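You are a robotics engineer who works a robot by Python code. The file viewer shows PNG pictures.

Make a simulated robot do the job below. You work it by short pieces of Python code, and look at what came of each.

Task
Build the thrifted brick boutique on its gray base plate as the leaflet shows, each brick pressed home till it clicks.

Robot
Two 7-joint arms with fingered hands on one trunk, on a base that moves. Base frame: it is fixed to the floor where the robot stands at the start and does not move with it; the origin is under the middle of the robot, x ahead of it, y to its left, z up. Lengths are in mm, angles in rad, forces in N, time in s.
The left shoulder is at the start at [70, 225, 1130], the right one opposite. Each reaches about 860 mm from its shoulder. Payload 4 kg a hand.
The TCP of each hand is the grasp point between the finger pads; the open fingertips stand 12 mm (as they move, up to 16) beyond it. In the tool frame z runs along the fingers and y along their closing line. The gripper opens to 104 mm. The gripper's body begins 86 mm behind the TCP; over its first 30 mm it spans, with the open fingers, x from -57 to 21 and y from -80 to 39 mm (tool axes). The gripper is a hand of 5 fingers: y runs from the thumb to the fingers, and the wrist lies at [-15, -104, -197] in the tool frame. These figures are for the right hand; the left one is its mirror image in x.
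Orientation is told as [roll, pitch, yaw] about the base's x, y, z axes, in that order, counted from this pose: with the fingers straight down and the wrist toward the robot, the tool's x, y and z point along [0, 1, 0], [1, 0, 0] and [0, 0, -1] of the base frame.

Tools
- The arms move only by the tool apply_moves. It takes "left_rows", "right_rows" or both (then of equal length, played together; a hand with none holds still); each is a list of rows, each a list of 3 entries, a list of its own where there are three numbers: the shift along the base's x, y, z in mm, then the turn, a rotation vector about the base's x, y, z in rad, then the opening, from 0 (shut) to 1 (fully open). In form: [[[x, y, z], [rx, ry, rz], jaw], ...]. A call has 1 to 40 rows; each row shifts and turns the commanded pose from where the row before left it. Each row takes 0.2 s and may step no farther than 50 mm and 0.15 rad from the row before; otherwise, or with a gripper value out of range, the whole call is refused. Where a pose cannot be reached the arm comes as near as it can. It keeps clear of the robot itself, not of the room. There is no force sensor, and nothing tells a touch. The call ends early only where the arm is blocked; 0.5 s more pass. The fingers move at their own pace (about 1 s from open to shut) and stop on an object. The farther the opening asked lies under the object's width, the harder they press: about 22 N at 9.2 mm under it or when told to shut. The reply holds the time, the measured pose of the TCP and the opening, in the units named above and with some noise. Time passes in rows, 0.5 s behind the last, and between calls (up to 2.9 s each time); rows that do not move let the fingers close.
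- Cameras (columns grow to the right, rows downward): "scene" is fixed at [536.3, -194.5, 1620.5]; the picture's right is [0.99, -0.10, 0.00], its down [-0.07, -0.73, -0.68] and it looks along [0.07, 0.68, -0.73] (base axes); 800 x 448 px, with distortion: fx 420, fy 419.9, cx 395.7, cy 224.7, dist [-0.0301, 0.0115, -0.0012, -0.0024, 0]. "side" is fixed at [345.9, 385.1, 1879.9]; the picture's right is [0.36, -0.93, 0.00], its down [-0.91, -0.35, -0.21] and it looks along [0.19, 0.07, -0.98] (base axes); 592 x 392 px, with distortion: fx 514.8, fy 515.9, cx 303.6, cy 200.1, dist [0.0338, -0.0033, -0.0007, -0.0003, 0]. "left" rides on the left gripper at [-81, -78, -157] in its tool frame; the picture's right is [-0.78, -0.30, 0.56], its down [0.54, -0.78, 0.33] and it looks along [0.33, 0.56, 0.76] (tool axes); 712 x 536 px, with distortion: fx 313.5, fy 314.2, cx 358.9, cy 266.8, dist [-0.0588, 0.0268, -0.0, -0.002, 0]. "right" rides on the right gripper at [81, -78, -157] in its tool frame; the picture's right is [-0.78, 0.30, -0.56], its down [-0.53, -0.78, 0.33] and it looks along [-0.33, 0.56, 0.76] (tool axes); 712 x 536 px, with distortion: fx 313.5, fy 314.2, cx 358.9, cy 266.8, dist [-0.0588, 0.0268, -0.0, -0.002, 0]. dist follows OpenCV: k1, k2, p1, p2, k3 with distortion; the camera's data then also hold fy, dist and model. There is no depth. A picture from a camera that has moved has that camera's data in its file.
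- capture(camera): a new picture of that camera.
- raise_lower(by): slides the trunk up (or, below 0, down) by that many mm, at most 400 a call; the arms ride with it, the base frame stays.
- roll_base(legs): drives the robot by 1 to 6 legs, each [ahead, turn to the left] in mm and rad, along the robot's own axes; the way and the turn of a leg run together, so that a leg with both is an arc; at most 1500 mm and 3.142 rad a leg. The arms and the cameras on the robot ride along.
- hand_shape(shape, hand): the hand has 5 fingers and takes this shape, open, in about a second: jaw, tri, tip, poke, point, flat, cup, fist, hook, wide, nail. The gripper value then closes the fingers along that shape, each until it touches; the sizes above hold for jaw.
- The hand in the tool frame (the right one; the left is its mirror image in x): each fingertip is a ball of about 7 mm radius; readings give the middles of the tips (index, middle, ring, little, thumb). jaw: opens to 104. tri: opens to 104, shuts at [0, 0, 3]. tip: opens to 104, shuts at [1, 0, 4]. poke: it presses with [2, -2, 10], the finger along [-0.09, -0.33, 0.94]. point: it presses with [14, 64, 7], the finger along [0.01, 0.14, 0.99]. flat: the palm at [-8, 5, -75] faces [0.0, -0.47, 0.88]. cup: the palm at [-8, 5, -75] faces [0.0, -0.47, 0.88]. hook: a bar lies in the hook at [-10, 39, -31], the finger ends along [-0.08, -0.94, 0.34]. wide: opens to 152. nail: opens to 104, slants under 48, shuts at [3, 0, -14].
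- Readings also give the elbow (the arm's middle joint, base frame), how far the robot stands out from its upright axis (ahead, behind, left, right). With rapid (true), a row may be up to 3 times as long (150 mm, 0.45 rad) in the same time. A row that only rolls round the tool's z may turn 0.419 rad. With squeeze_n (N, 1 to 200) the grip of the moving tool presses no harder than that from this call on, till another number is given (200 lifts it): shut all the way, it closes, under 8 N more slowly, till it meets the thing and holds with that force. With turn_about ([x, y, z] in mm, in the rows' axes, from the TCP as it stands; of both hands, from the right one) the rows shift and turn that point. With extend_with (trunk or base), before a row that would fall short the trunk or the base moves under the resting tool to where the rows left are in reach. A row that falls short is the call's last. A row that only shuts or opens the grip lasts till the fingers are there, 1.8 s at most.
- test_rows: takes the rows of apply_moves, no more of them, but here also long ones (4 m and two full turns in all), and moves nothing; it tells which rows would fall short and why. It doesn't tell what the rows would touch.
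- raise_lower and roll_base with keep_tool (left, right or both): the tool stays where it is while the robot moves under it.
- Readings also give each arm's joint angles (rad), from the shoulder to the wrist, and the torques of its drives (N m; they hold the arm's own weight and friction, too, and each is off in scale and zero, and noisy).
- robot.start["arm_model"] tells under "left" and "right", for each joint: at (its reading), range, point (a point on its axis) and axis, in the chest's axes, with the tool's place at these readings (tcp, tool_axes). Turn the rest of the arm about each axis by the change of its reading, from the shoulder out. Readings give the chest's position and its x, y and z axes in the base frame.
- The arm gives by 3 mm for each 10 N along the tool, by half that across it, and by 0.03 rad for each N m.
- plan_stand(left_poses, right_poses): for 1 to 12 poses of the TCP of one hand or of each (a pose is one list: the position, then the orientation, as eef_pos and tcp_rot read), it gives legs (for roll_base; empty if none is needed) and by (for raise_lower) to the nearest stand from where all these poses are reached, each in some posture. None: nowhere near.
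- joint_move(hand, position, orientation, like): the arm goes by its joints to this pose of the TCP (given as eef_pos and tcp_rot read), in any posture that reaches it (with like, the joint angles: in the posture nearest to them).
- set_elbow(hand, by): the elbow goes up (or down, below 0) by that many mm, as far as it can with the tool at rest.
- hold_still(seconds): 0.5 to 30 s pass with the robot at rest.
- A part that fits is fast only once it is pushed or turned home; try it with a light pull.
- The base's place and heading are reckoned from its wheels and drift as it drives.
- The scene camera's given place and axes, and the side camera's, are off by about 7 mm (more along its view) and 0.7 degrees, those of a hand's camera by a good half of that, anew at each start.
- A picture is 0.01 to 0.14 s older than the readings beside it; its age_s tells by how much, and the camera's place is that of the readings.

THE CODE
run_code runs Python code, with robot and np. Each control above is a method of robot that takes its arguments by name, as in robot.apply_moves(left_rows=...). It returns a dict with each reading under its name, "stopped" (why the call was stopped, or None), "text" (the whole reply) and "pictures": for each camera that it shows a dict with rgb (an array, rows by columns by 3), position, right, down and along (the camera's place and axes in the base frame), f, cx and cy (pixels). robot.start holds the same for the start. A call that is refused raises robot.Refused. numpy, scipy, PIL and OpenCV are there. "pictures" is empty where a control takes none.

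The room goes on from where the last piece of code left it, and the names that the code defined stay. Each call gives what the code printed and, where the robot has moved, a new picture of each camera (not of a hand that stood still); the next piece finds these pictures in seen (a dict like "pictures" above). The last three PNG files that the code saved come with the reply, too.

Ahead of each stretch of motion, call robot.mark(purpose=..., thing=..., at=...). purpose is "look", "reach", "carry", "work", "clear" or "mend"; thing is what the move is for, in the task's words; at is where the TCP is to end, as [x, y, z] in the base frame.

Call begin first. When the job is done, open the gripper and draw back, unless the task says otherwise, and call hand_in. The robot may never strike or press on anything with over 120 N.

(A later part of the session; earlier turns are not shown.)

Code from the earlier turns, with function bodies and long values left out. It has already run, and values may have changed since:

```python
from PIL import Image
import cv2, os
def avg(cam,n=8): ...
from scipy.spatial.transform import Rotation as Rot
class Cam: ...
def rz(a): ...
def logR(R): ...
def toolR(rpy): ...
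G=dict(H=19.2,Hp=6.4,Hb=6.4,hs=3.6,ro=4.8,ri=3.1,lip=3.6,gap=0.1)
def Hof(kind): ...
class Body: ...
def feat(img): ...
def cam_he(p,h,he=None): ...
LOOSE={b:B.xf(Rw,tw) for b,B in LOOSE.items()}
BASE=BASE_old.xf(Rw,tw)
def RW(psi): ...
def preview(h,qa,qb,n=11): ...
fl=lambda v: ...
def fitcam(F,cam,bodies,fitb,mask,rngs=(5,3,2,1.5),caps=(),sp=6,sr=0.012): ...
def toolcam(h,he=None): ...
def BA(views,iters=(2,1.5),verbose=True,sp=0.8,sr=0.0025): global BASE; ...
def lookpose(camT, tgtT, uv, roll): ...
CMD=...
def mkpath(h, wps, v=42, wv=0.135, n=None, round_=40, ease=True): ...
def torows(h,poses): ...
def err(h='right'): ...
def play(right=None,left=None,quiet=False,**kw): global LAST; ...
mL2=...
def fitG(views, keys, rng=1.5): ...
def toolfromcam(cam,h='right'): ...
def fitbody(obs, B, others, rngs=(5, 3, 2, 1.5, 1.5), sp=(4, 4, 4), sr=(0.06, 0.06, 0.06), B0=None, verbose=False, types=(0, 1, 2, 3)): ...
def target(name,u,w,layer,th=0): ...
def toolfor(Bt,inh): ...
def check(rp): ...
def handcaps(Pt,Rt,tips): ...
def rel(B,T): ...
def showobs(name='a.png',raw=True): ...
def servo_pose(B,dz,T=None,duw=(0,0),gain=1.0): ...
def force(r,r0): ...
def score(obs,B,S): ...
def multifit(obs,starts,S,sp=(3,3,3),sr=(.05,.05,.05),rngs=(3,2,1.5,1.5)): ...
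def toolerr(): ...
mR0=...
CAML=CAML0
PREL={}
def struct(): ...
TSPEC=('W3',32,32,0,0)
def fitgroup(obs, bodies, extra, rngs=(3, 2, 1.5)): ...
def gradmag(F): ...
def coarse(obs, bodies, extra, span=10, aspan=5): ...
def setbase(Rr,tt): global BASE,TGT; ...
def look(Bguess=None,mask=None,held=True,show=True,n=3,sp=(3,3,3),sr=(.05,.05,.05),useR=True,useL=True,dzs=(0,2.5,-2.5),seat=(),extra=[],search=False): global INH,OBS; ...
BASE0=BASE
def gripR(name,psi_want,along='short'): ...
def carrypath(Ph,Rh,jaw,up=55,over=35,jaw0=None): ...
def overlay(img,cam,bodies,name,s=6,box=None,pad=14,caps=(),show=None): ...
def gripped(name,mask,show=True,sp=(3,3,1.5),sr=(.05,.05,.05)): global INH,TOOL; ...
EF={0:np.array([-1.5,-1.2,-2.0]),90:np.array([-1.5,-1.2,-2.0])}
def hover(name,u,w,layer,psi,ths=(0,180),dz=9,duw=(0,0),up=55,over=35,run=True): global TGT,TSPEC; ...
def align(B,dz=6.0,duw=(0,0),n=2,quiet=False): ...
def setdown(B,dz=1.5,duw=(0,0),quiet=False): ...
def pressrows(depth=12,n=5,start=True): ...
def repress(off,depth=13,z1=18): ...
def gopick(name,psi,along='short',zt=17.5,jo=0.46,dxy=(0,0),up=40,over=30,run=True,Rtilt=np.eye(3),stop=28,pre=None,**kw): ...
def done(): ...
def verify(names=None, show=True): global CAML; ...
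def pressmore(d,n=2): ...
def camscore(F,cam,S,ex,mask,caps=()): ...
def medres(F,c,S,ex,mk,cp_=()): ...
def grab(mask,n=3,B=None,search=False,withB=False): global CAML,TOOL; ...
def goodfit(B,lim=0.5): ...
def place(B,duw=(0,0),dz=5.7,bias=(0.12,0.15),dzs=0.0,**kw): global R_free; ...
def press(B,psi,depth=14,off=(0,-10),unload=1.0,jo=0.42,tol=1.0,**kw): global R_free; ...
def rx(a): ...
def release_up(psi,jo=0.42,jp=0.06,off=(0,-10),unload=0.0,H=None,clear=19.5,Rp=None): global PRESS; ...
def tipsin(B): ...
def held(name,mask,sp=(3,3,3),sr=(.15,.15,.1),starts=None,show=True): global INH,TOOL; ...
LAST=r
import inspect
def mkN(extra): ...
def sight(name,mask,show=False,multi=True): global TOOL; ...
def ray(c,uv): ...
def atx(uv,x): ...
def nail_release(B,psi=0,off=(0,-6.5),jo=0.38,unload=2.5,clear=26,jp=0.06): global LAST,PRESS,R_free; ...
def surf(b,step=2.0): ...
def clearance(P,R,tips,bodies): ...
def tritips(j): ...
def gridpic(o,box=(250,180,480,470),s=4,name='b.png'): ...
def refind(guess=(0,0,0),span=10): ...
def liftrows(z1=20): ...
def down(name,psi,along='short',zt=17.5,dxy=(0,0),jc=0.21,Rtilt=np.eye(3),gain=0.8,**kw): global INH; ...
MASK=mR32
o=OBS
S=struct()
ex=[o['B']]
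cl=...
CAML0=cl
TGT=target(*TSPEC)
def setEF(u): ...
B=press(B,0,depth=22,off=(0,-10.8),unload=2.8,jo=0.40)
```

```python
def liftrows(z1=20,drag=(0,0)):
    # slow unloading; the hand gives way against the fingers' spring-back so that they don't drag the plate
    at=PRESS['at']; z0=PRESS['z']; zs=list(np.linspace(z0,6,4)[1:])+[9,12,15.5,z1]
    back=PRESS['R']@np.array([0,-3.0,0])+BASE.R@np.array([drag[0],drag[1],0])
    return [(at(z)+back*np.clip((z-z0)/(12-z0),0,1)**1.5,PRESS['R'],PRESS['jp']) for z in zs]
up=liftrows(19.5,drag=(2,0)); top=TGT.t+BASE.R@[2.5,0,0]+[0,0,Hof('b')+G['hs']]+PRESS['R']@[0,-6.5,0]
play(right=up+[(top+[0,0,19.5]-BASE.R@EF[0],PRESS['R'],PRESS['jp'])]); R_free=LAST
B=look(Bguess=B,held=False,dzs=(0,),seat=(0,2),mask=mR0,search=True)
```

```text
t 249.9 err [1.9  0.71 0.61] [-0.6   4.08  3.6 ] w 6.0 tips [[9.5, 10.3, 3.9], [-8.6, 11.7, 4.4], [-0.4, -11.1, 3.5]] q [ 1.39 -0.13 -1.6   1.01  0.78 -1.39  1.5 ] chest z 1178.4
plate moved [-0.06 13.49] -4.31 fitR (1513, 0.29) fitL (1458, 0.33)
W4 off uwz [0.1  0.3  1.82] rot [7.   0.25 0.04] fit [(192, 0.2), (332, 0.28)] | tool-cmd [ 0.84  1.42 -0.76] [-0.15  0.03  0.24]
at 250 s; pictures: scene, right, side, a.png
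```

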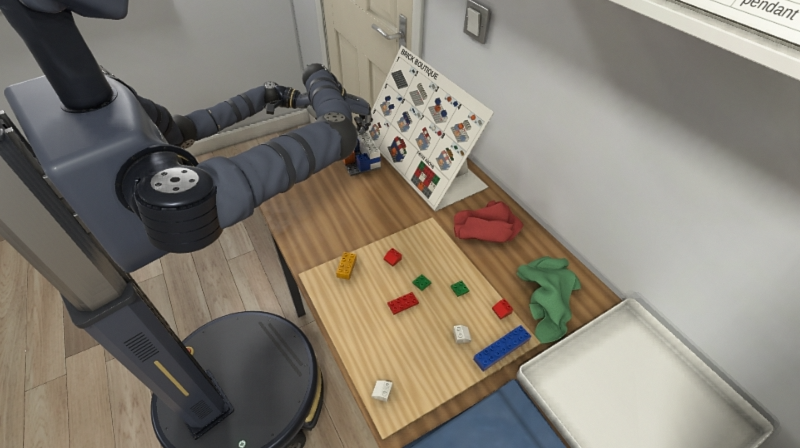

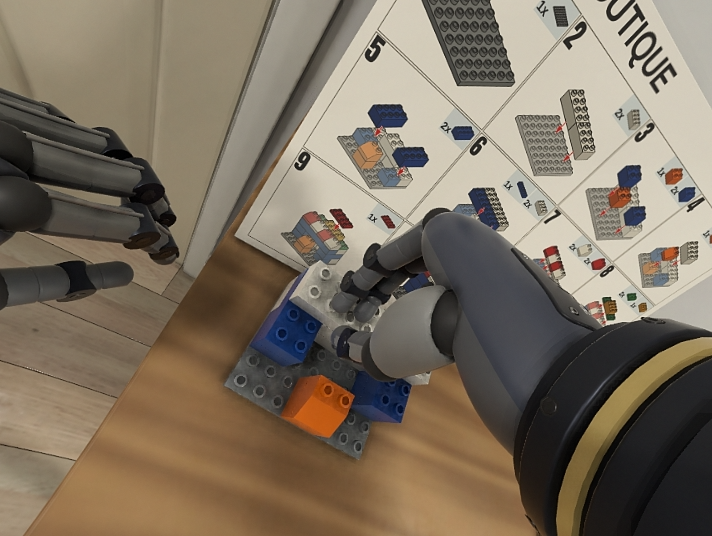

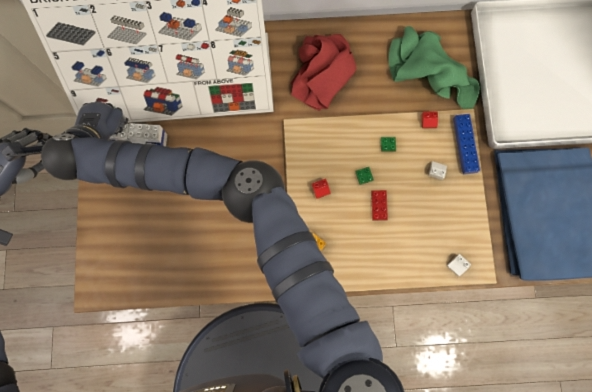

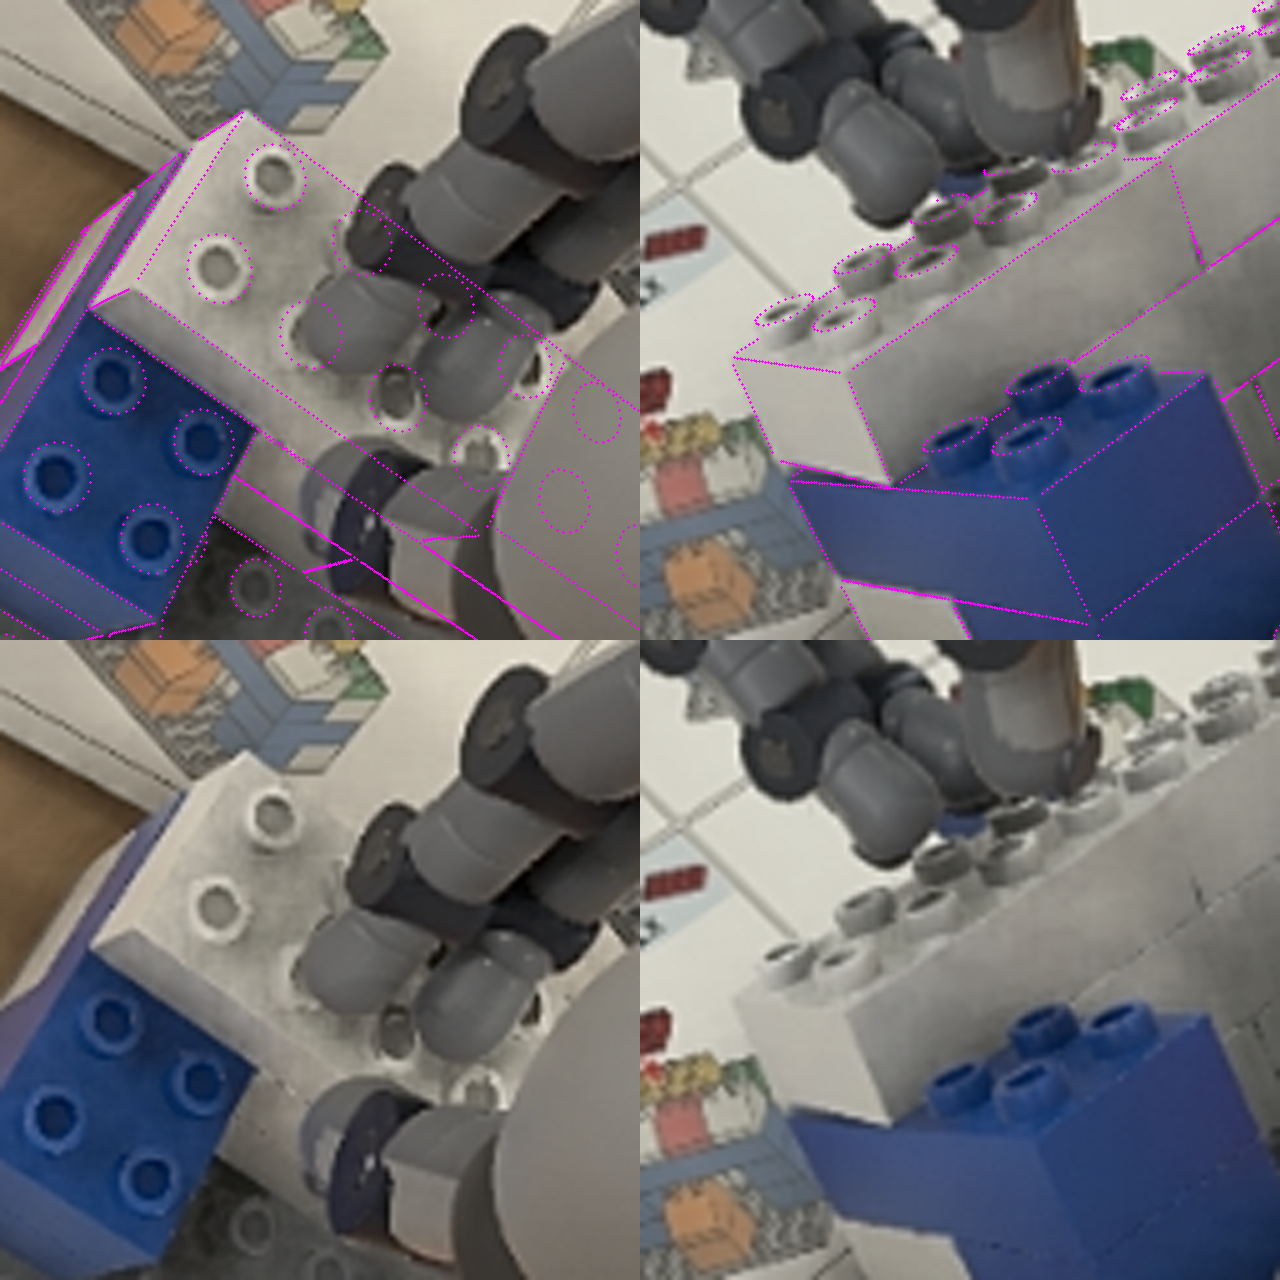

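```python
def pressat(off,depth,psi=0,z1=18.5):
    global PRESS
    Rp=RW(psi); top=TGT.t+[0,0,Hof(TGT.spec[2])+G['hs']]+Rp@[off[0],off[1],0]
    PRESS=dict(top=top,R=Rp,psi=psi,jp=0.06); Pb=top+[0,0,z1]-BASE.R@EF[psi]
    return mkpath('right',[(Pb,Rp,0.06)],v=16,wv=0.1)+pressrows(depth)
rp=pressat((0,-5),18); print(len(rp))
play(right=rp); print('force',force(LAST,R_free)); B=look(Bguess=B,held=False,dzs=(0,),seat=(0,),mask=mR0); print('tool-top',BASE.R.T@(TOOL[0]-PRESS['top']), 'tips',tipsin(TGT))
```

```text
8
t 252.0 err [ 2.01  2.15 13.51] [12.61 -9.53  5.86] w 6.6 tips [[7.2, 7.1, 2.9], [-9.4, 7.1, 2.1], [-0.4, -11.1, 3.5]] q [ 1.36 -0.17 -1.6   0.89  0.74 -1.37  1.52] chest z 1178.1
force [  2.61  -2.2  -21.16]
(searched)
plate moved [-2.75  0.4 ] 0.08 fitR (1635, 0.29) fitL (1475, 0.4)
W4 off uwz [0.35 0.12 0.73] rot [ 0.65 -0.61 -0.12] fit [(201, 0.27), (246, 0.42)] | tool-cmd [-4.6   2.07 12.67] [0.87 0.53 0.48]
tool-top [ 0.82 -2.24  7.67] tips [[3.7, 0.5, 28.7], [-12.9, 0.4, 29.4], [-4.1, 18.6, 27.8]]
at 252 s; pictures: scene, right, side, a.png
```

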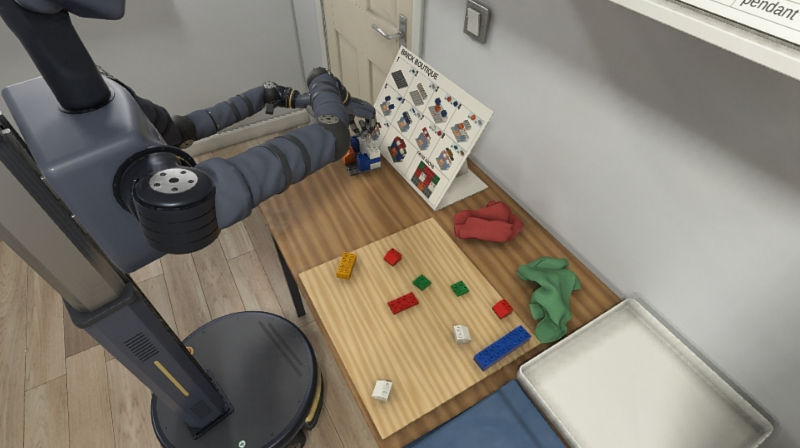

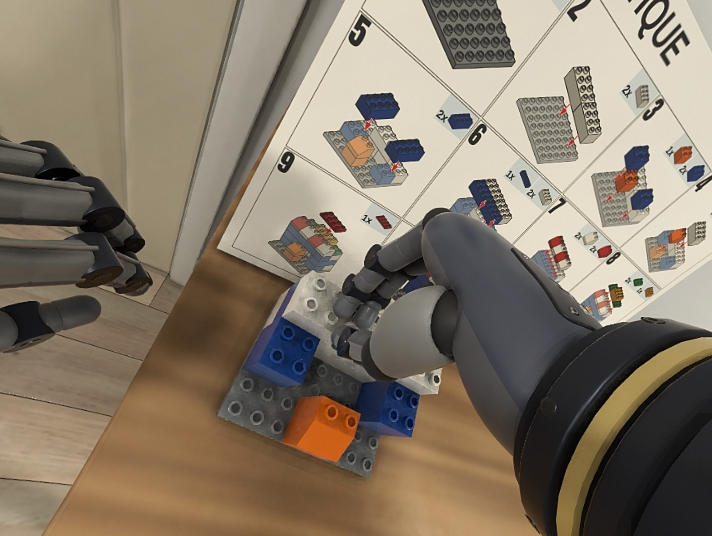

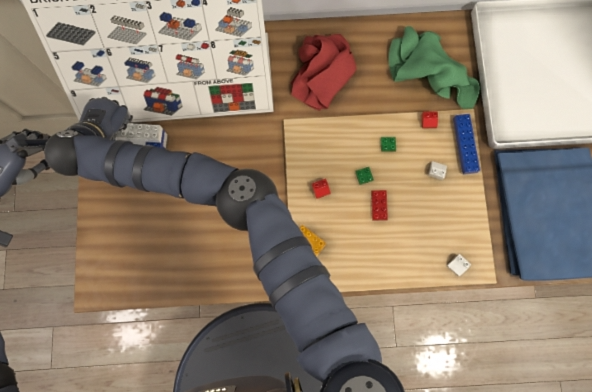

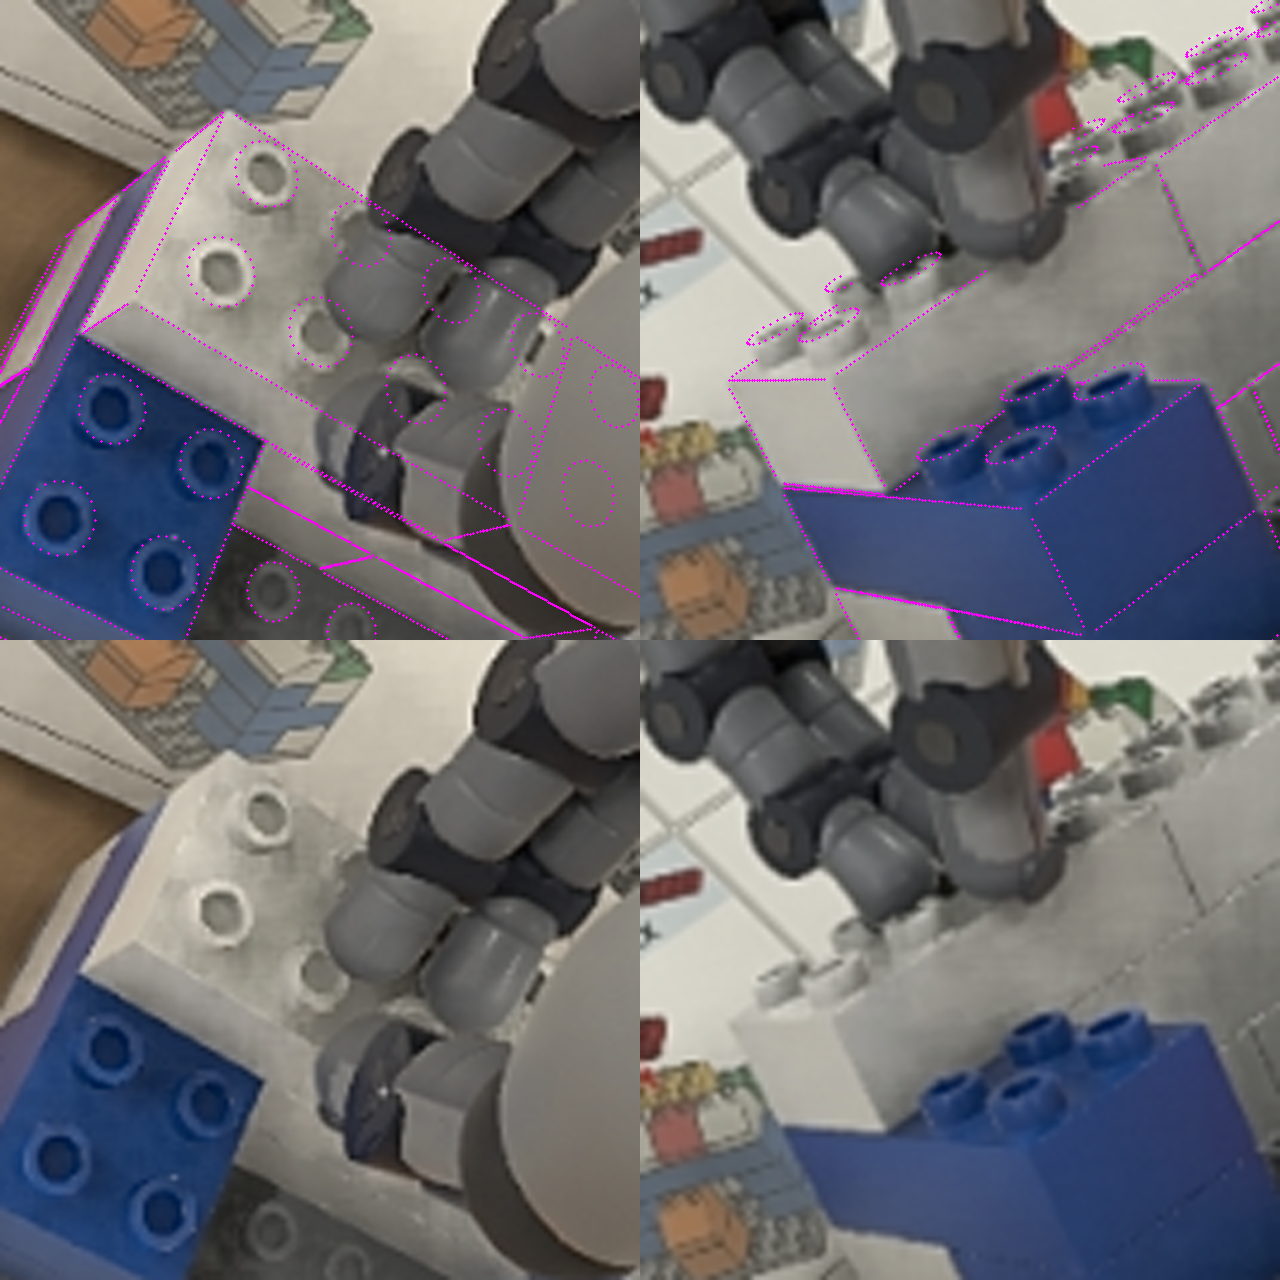

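```python
play(right=pressmore(6.5),quiet=True); print('force',force(LAST,R_free)); B=look(Bguess=B,held=False,dzs=(0,),seat=(0,),mask=mR0,show=False)
print('drift',BASE0.R.T@(BASE.t-BASE0.t),BASE.ang()[2]-BASE0.ang()[2])
done(); at=PRESS['at']; z0=PRESS['z']; R=PRESS['R']
P7=at(7)+R@[0,-2.0,0]
b=Body('BASE',BASE.R,BASE.t+BASE.R@[3,0,0])
dR=rz(np.radians(0.8*(BASE0.ang()[2]-BASE.ang()[2]))); Pn=BASE0.t+dR@(P7-b.t); Pn[2]=P7[2]
print(BASE.R.T@(Pn-P7))
rp=[(at(z)+R@[0,-2.0*s,0],R,0.0) for z,s in zip(np.linspace(z0,7,4)[1:],(.33,.66,1))]
sv=list(CMD['right']); CMD['right']=list(rp[-1]); rp+=mkpath('right',[(Pn,dR@R,0.0)],v=7); CMD['right']=sv
rp+=[(Pn+[0,0,z],dR@R,0.0) for z in (2,5,9,14)]
print(len(rp),check(rp))
robot.mark(purpose='mend',thing='gray base plate',at=fl(Pn))
play(right=rp)
setbase(dR,BASE0.t-dR@BASE.t); refind(span=14)
print('drift',BASE0.R.T@(BASE.t-BASE0.t),BASE.ang()[2]-BASE0.ang()[2]); verify(['W5','W4'])
```

```text
force [  5.2   -0.26 -32.66]
(searched)
plate moved [-0.98  0.26] 0.15 fitR (1606, 0.3) fitL (1489, 0.44)
W4 off uwz [ 0.45  0.13 -0.08] rot [ 0.16 -0.74 -0.36] fit [(150, 0.27), (214, 0.41)] | tool-cmd [-7.4   1.17 19.23] [1.45 0.69 0.96]
drift [-19.16  28.66   0.  ] -8.91229880257432
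[ 17.93 -29.23   0.  ]
14 True
t 256.2 err [2.8  0.24 0.71] [-2.13  4.53 -0.64] w 0.0 tips [[8.2, 5.4, 3.7], [-7.7, 4.8, 3.8], [0.1, -4.3, 3.8]] q [ 1.4  -0.04 -1.62  1.18  0.78 -1.42  1.53] chest z 1180.0
(array([0.43, 0.9 , 0.  ]), np.float64(0.0))
(array([-0.23,  0.26,  0.  ]), np.float64(0.5309629689394626))
(1080, 1.0)
drift [0.23 1.16 0.  ] -1.2514967915753985
verify W5 dz 0.65 tilt [-0.21  1.05] [(234, 0.46)] plate moved [-0.21  0.48] 0.3
verify W4 dz -0.21 tilt [-1.16  0.82] [(269, 0.51)] plate moved [-0.21  0.48] 0.3
at 256 s; pictures: scene, right, side, v.png
```

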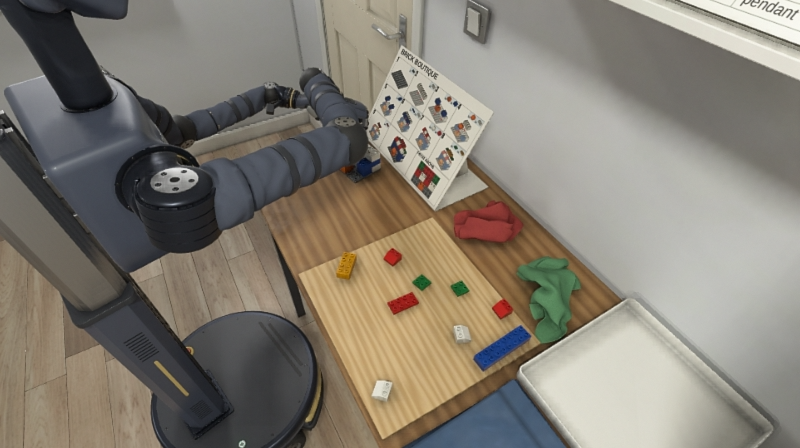

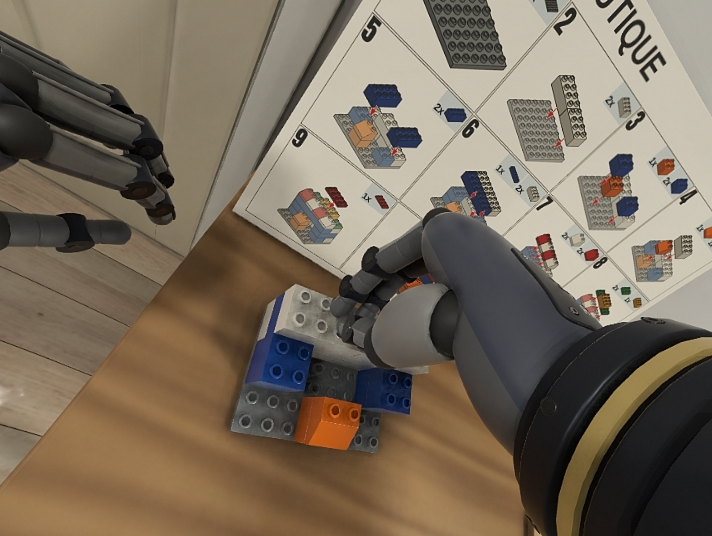

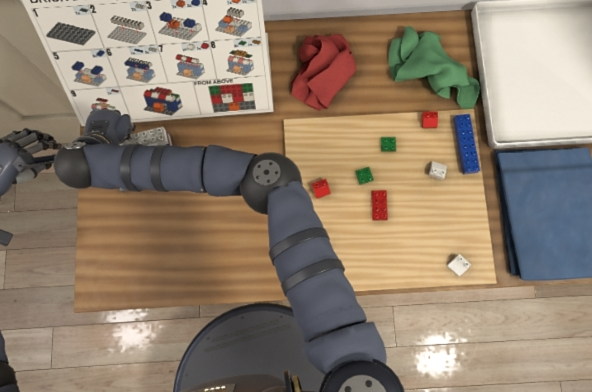

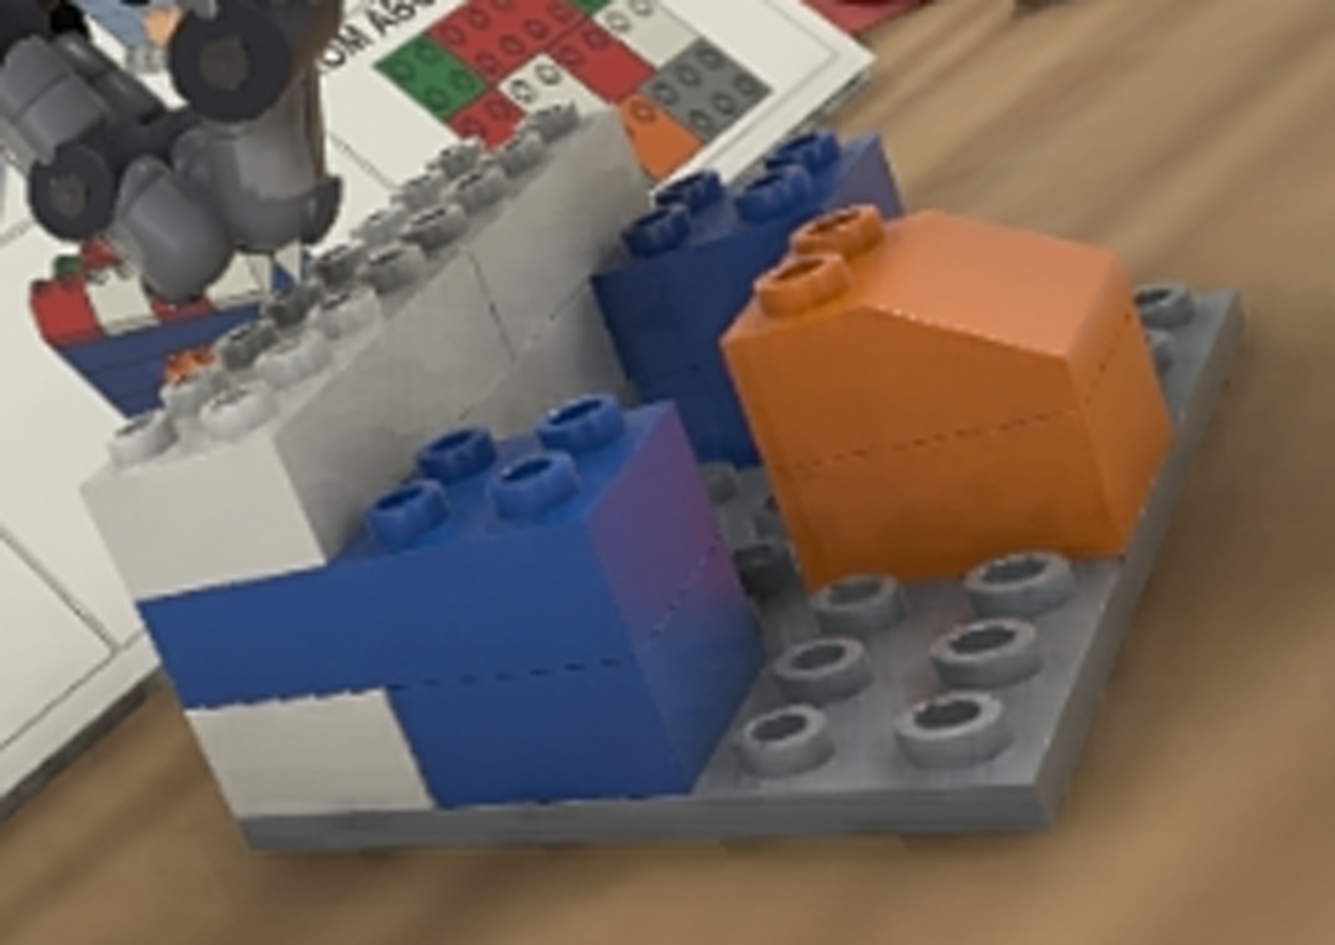

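```python
def refind(span=14,aspan=18,useR=None):
    pl=avg('left',3); Fl=feat(pl['f32']); Pt,Rt=np.array(LAST['right_eef_pos']),toolR(LAST['right_tcp_rot']); caps=handcaps(Pt,Rt,LAST['right_fingertips'])
    obs=[(Fl,CAML0,mL2,caps)]; o2=list(obs)
    if useR is not None: pr=avg('right',3); o2.append((feat(pr['f32']),cam_he(pr,'right'),useR,()))
    a=setbase(*coarse(o2,struct(),[],span,aspan)); b=setbase(*coarse(obs,struct(),[],4,3)); c=setbase(*fitgroup(obs,struct(),[],(3,2,1.5,1.2))); print(a,b,c,medres(Fl,CAML0,struct(),[],mL2,caps))
    print('drift',BASE0.R.T@(BASE.t-BASE0.t),BASE.ang()[2]-BASE0.ang()[2])
refind(useR=mR0); verify(['W5','W4'])
PREL.pop('W4'); B=look(Bguess=target(*TSPEC),held=False,dzs=(0,),mask=mR0); done()
```

```text
(array([4.9 , 3.16, 0.  ]), np.float64(10.000000000000014)) (array([ 0.81, -0.59,  0.  ]), np.float64(0.0)) (array([-0.24,  0.32,  0.  ]), np.float64(0.1508341927958412)) (1690, 0.37)
drift [5.59 4.54 0.  ] 9.201373948735515
verify W5 dz -0.21 tilt [-1.26 -0.21] [(278, 0.42)] plate moved [0. 0.] 0.0
verify W4 dz -0.17 tilt [-0.37  0.25] [(355, 0.39)] plate moved [0. 0.] 0.0
plate moved [ 0.03 -0.  ] 0.01 fitR (1423, 0.26) fitL (1387, 0.35)
W4 off uwz [ 0.07 -0.1  -0.07] rot [-0.05  0.12 -0.32] fit [(265, 0.26), (376, 0.41)] | tool-cmd [ 1.78  2.   -0.59] [-0.17 -0.01  0.13]
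at 256 s; pictures: v.png, a.png
```

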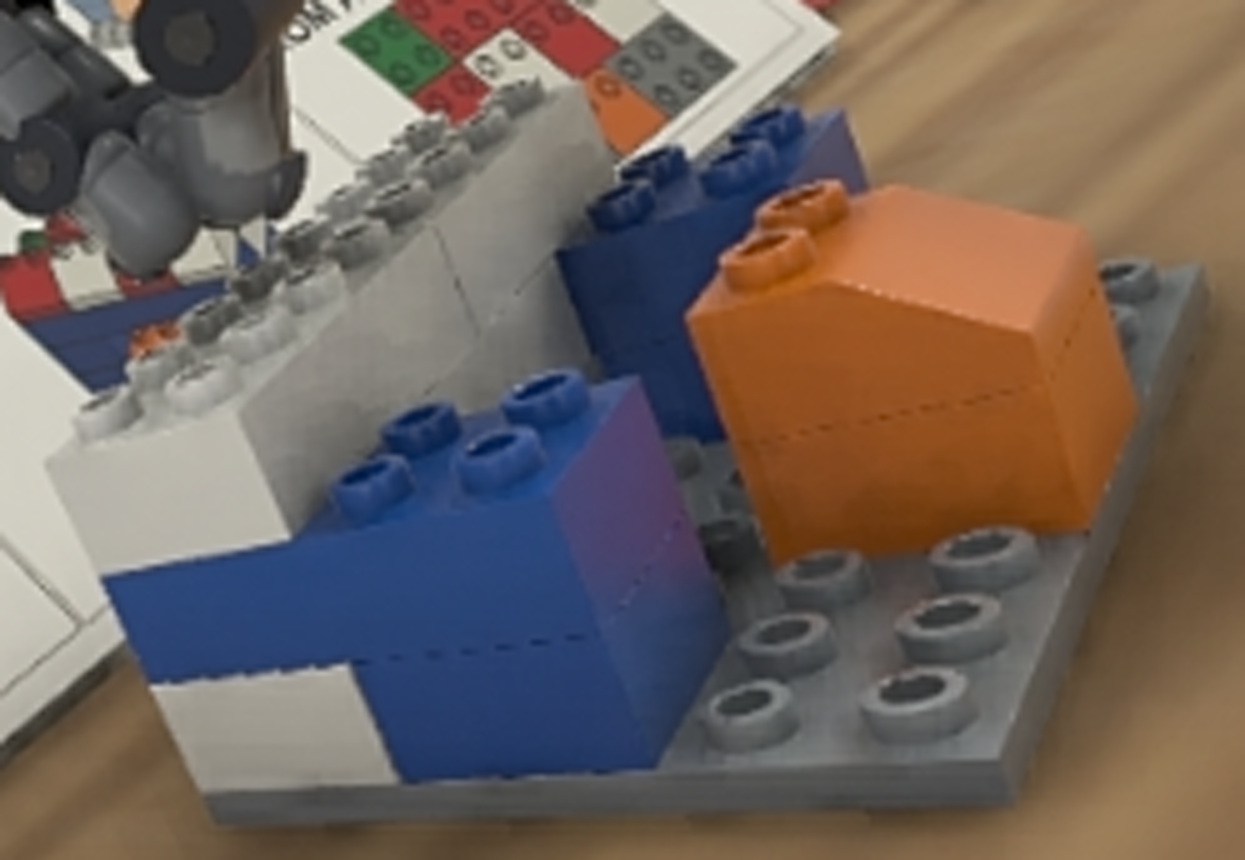

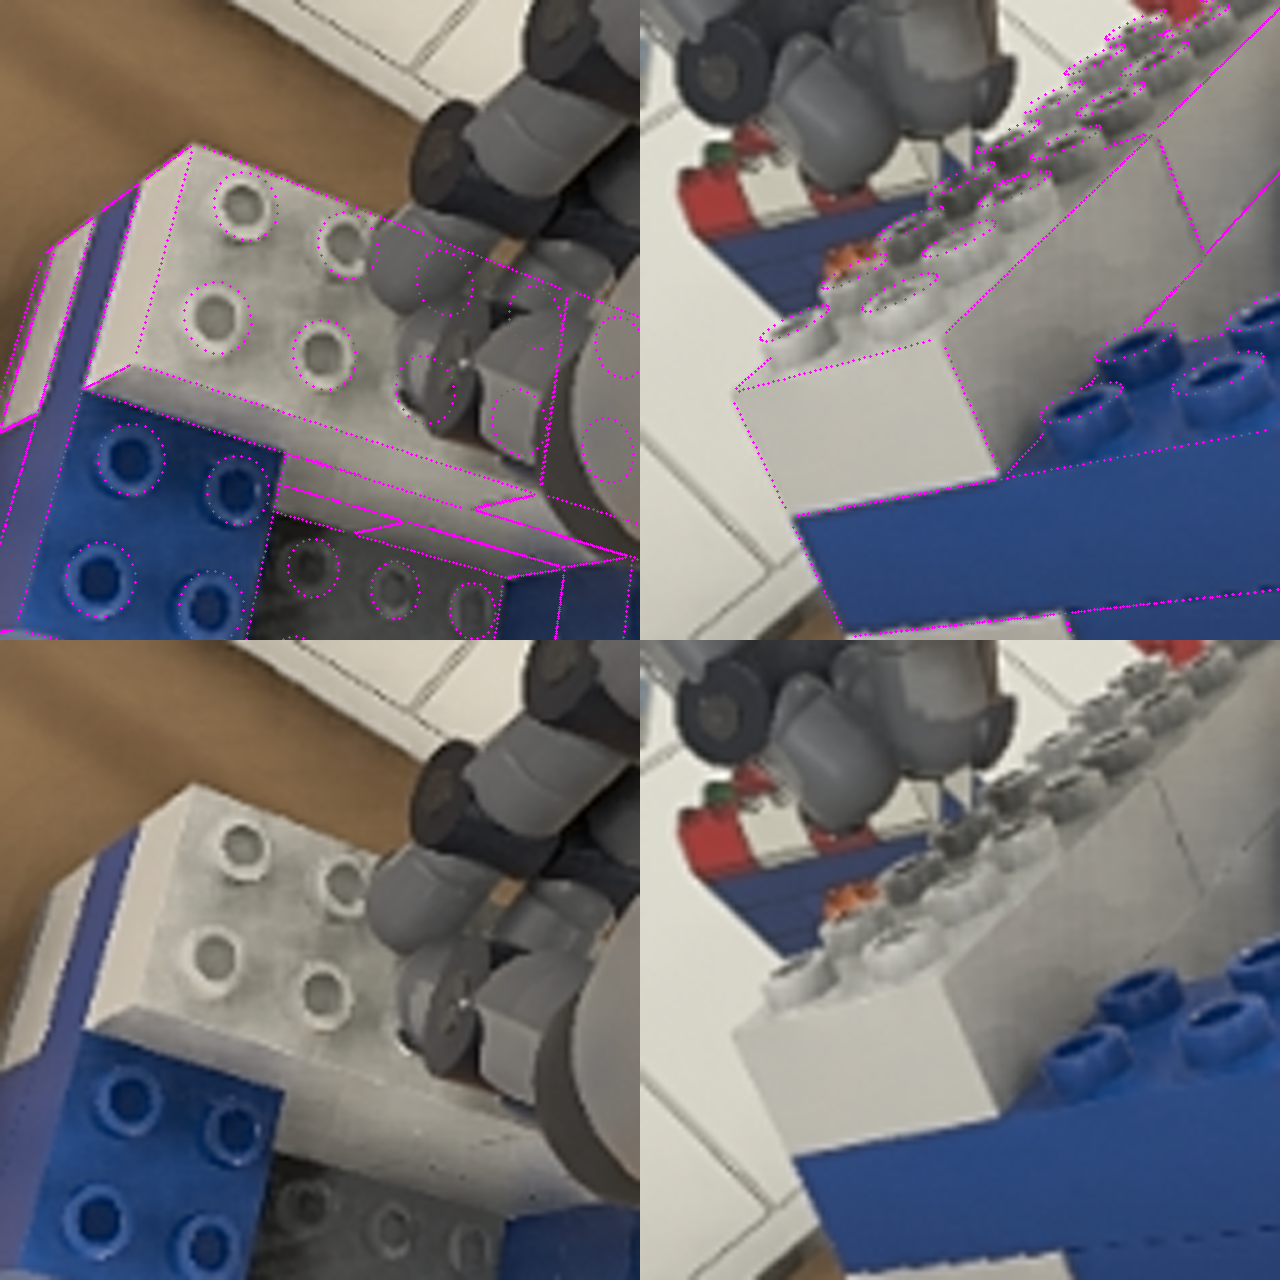

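```python
ps=avg('side',6); pc=avg('scene',6)
a=cv2.resize(ps['rgb'][60:190,410:520],None,fx=7,fy=7,interpolation=cv2.INTER_CUBIC); b=cv2.resize(pc['rgb'][260:390,455:585],None,fx=7,fy=7,interpolation=cv2.INTER_CUBIC)
Image.fromarray(np.hstack([a,b])).save('b.png')
print(gripR('B8',0,'long')[1])
def roty(a): return Rot.from_rotvec([0,np.radians(a),0]).as_matrix()
for t in (12,-12):
    R=RW(0)@roty(t); print(t,(R@[-28,60,0]-R@[0,60,0])[2])
```

```text
-8.62111126737301
12 -5.8215273428972605
-12 5.8215273428972605
at 256 s; pictures: b.png
```

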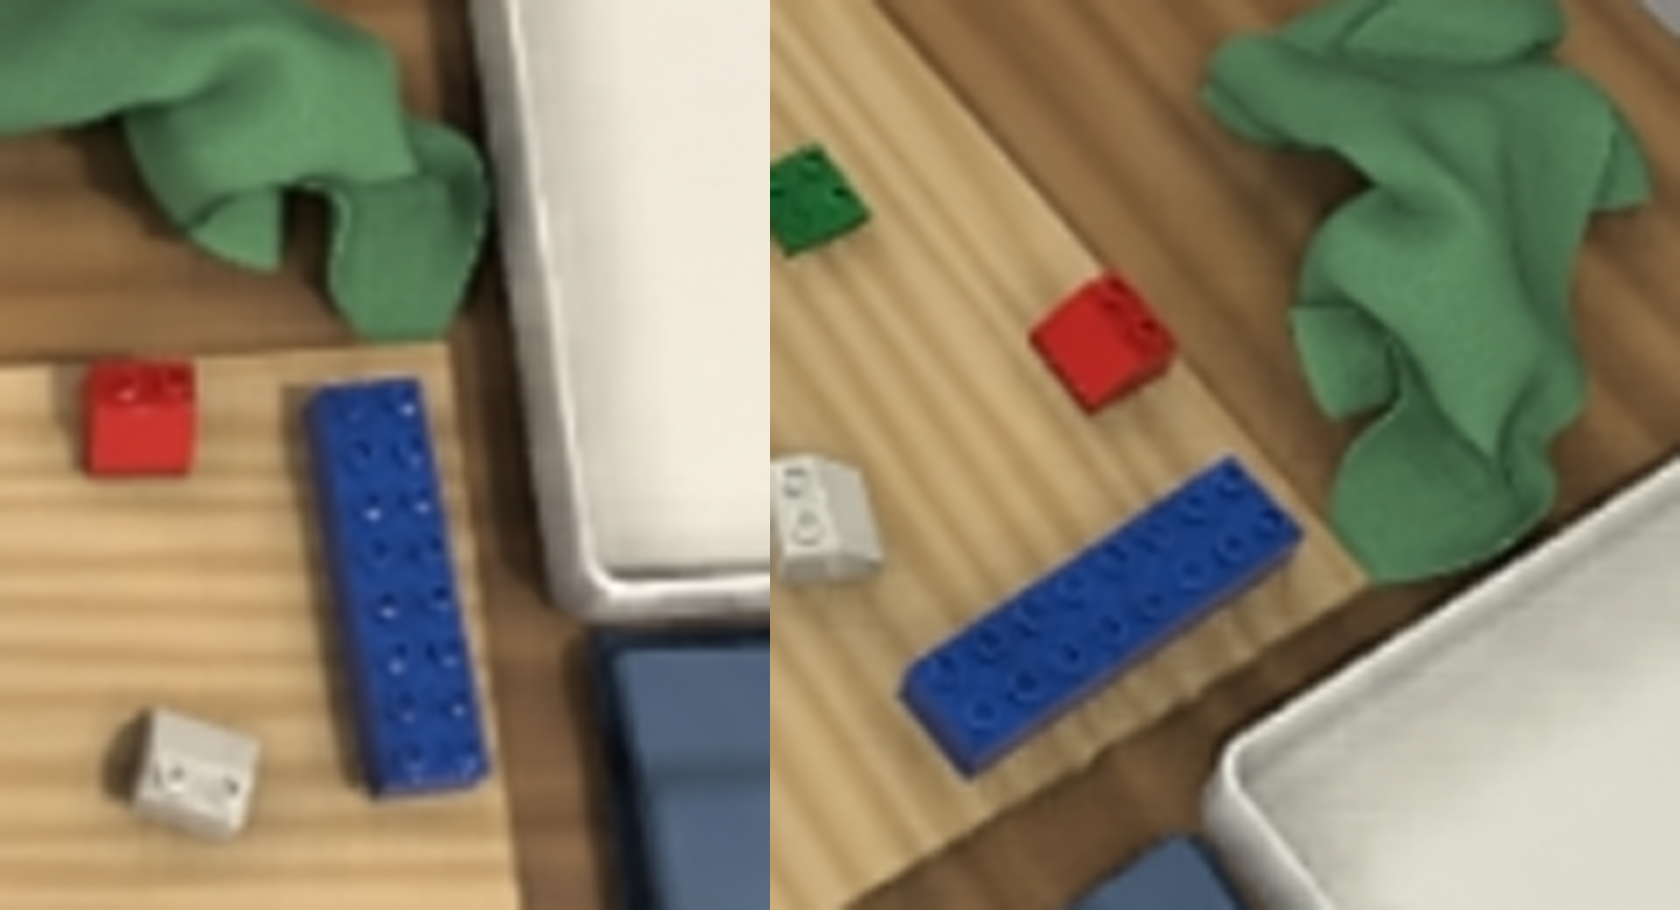

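```python
bl=list(LOOSE.values())+struct()
cs=fitcam(feat(ps['f32']),Cam(ps),bl,bl,None,(5,3,2,1.5),sp=10,sr=0.015); cc=fitcam(feat(pc['f32']),Cam(pc),bl,bl,None,(5,3,2,1.5),sp=10,sr=0.015)
a=overlay(ps['rgb'],cs,bl,None,5,(380,80,520,220)); b=overlay(pc['rgb'],cc,bl,None,5,(410,260,550,400)); Image.fromarray(np.hstack([a,b])).save('b.png')
def tri2(p1,p2):
    d1=ray(cs,p1); d2=ray(cc,p2); t=np.linalg.lstsq(np.c_[d1,-d2],cc.C-cs.C,rcond=None)[0]; X1=cs.C+t[0]*d1; X2=cc.C+t[1]*d2; return (X1+X2)/2,np.linalg.norm(X1-X2)
B8=LOOSE['B8']
X,e=tri2((495.3,143.3),(520.7,367.4)); print('tray corner in B8 frame',B8.R.T@(X-B8.t),e)
X,e=tri2((410+485/7-.5,60+778/7-.5),(455+(965-770)/7-.5,260+742/7-.5)); print('B8 corner',B8.R.T@(X-B8.t),e)
d=ray(cs,(478.5,70)); X2=cs.C+d*(X[2]+8-cs.C[2])/d[2]; print(B8.R.T@(X2-B8.t))
```

```text
tray corner in B8 frame [-10.17 -56.2   29.52] 4.192359486255048
B8 corner [-66.84 -11.65  25.07] 0.7726193542118318
[154.55 -47.19  33.07]
at 256 s; pictures: b.png
```

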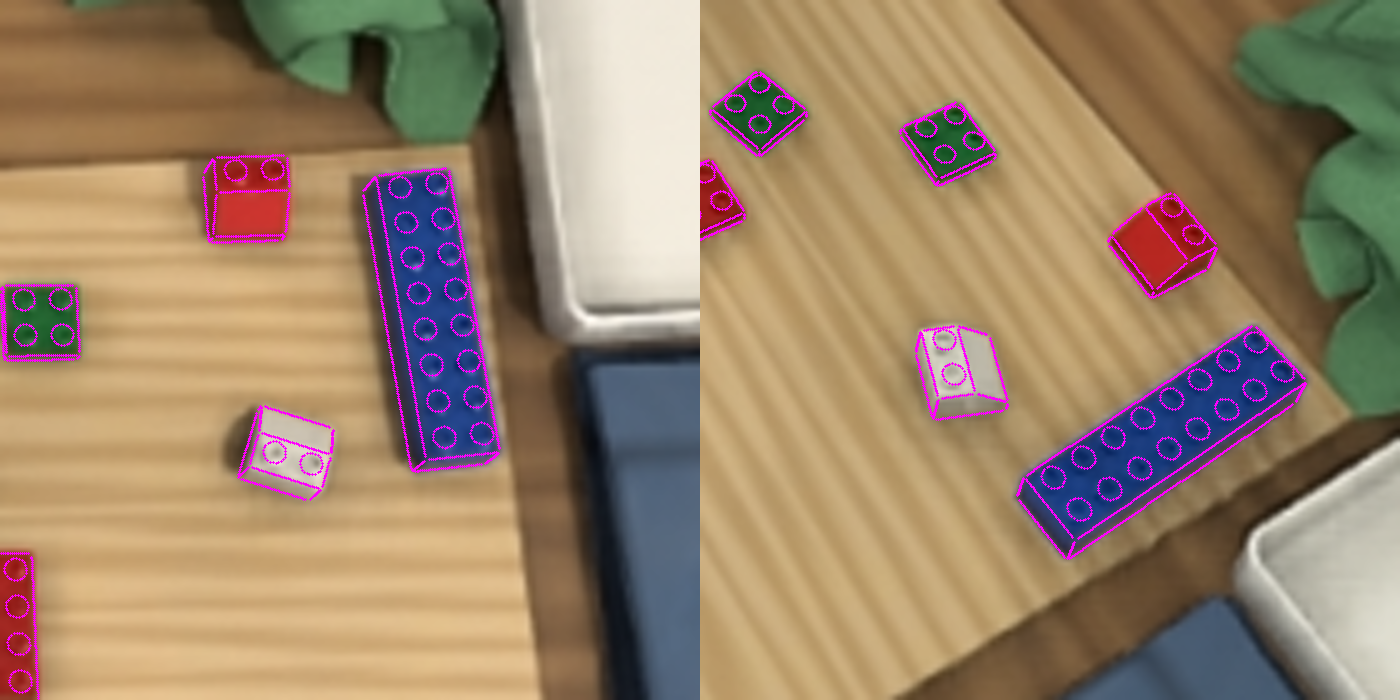

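```python
TILT8=roty(-12)
rp=gopick('B8',0,along='long',zt=10,jo=1.0,dxy=(2.5,0),Rtilt=TILT8,stop=32,up=30,over=25)
if rp:
    LAST=robot.hand_shape(shape='wide',hand='right'); CMD['right'][2]=1.0; print(LAST['right_fingertips'],LAST['right_gripper_width'])
    o=avg('right',3); gridpic(o,(230,170,480,480),4)
```

```text
B8 psi -8.6 rows 23 at [ 677.63 -136.85  849.17]
t 261.8 err [ 3.3   1.08 -0.77] [-0.14  3.32  7.8 ] w 103.6 tips [[9.3, 58.2, 3.3], [-7.6, 59.1, 4.4], [0.3, -58.2, 2.1]] q [ 1.3   1.64 -1.72  1.64  1.07 -0.58  0.43] chest z 1174.2
[[7.1, 82.3, -14.1], [-10.8, 82.7, -12.6], [-29.9, 75.7, -12.2], [-47.4, 68.5, -28.7], [-0.7, -82.7, -15.1]] 151.6
at 263 s; pictures: scene, right, side, b.png
```

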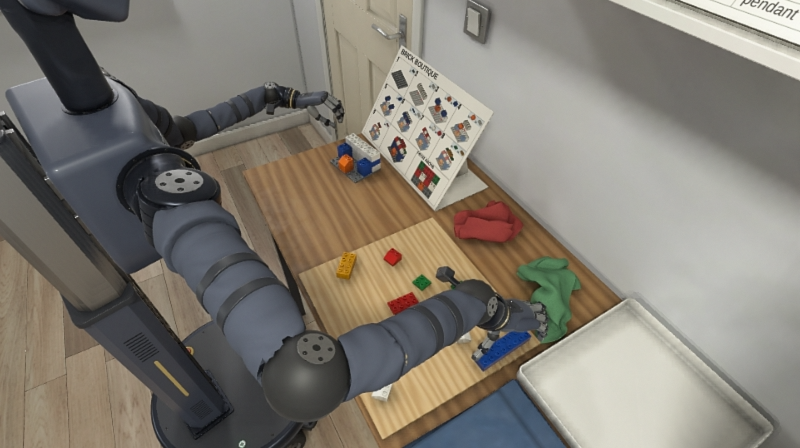

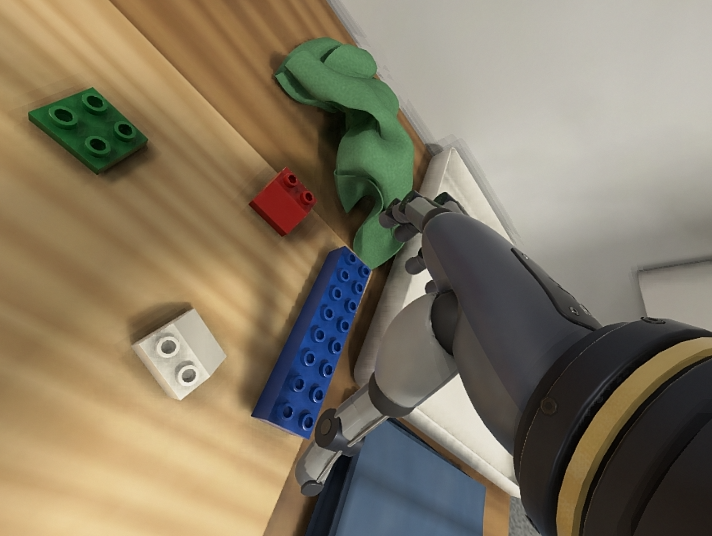

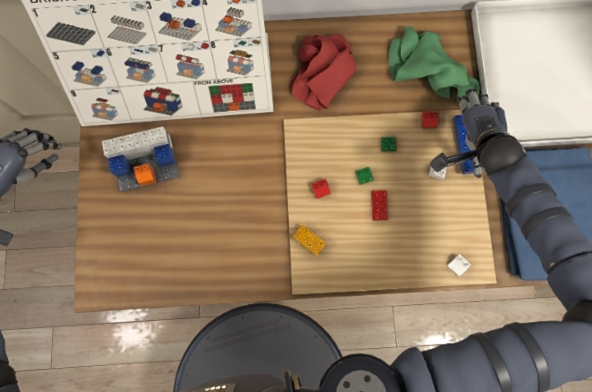

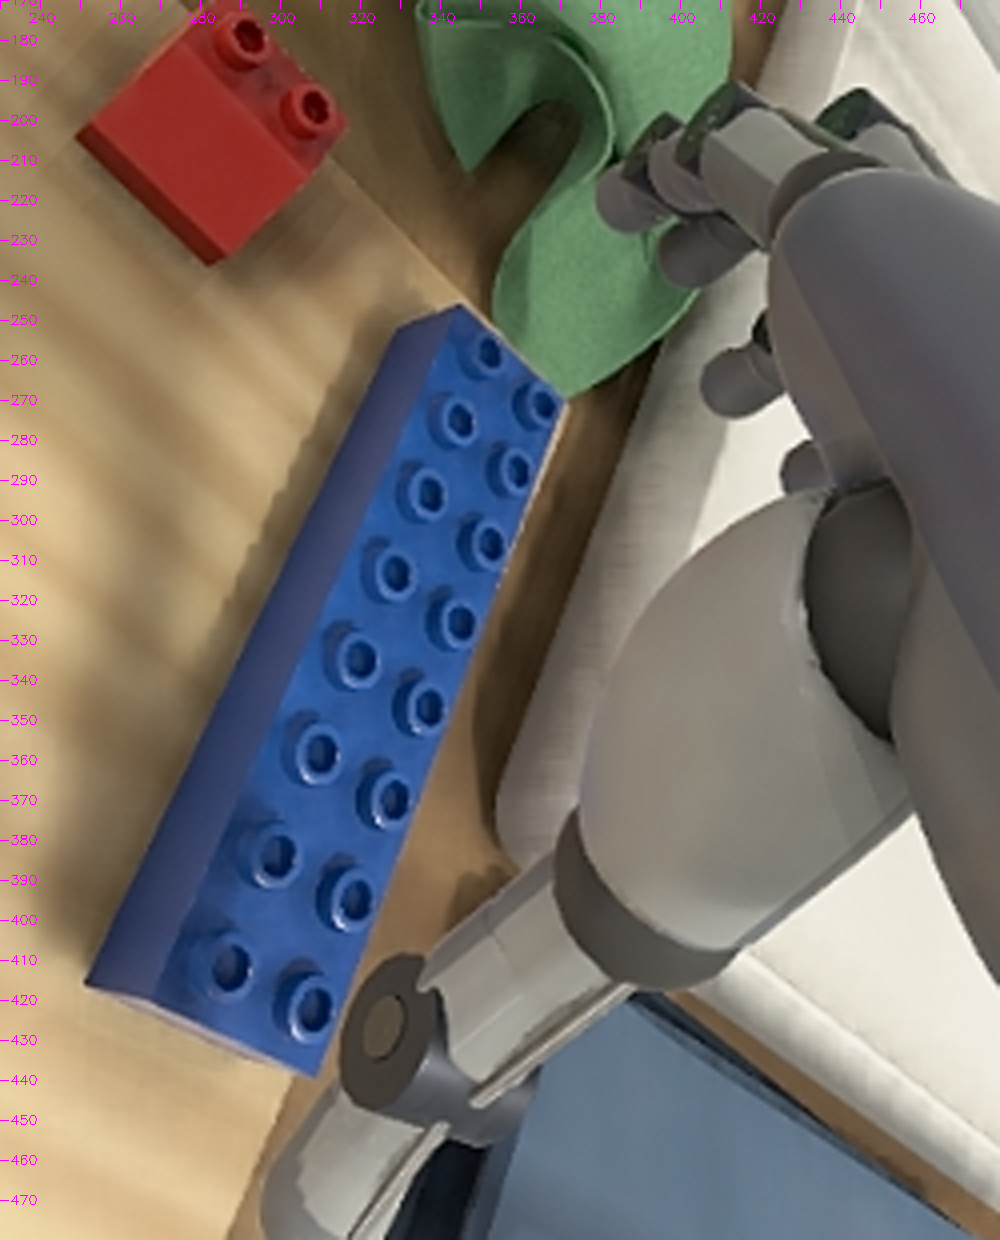

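```python
mW=mkN([[(470,215),(446,190),(432,196),(414,188),(395,196),(377,215),(380,229),(393,232),(395,243),(406,247),(403,262),(408,276),(424,278),(423,292),(400,308),(380,335),(371,368),(361,385),(336,406),(320,412),(312,438),(300,448),(291,475),(298,497),(322,498),(345,460),(366,452),(392,420),(420,415),(470,370)]])
B=sight('B8',mW,show=False)
c=toolcam('right')
for nm,uv,x in [('thumb IP',(325.5,427),9.5),('idx DIP',(393,206),15),('idx PIP',(408,201),17)]: print(nm,atx(uv,x))
print(c.proj(np.array(LAST['right_fingertips'],float)))
Pt,Rt=TOOL; print(B.xf(Rt.T,-Rt.T@Pt))
```

```text
B8 shift [-1.05 -0.55  0.  ] 0.1 [(802, 0.24)] tool-cmd [ 3.66 -0.2  -0.44]
thumb IP [  9.5  -65.49 -30.01]
idx DIP [ 15.    73.73 -30.71]
idx PIP [ 17.    61.01 -52.  ]
[[389.46 215.54]
 [405.9  229.97]
 [421.67 250.91]
 [452.31 262.96]
 [315.03 472.1 ]]
B8 t=[ 8.06 -4.17 40.26] rpy=[-167.95    0.17   90.28]
at 263 s; pictures: none, as the robot has not moved
```

```python
TILT8=roty(-20); B=LOOSE['B8']; Rg,ps=gripR('B8',0,'long'); Pg=B.t+[0,0,9]+Rg@[-0.5,-2.5,0]; Rg=Rg@TILT8
for t in LAST['right_fingertips']: print((B.R.T@(Pg+Rg@t-B.t)).round(1))
e=TOOL[0]-CMD['right'][0]; Pc=Pg-0.8*e
rp=mkpath('right',[(Pc,Rg,1.0)],v=16,wv=0.07)+[(Pc,Rg,0.82)]
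if check(rp):
    play(right=rp,squeeze_n=10); INH=B.xf(Rg.T,-Rg.T@Pg); print(LAST['right_fingertips'])
    o=avg('right',3); gridpic(o,(230,170,480,480),4)
```

```text
[79.8 11.  19.8]
[80.2 -6.3 24.5]
[ 73.2 -24.4  30.7]
[ 66.  -35.2  52.2]
[-85.2   4.   23.4]
t 265.1 err [1.92 1.04 1.55] [3.18 0.56 4.04] w 126.0 tips [[5.1, 70.4, -3.2], [-10.8, 69.0, -1.8], [-0.3, -69.8, -4.6]] q [ 1.24  1.6  -1.78  1.68  0.69 -0.6   0.73] chest z 1175.8
[[5.1, 70.4, -3.2], [-10.8, 69.0, -1.8], [-28.5, 65.0, -1.4], [-43.1, 61.7, -21.7], [-0.3, -69.8, -4.6]]
at 265 s; pictures: scene, right, side, b.png
```

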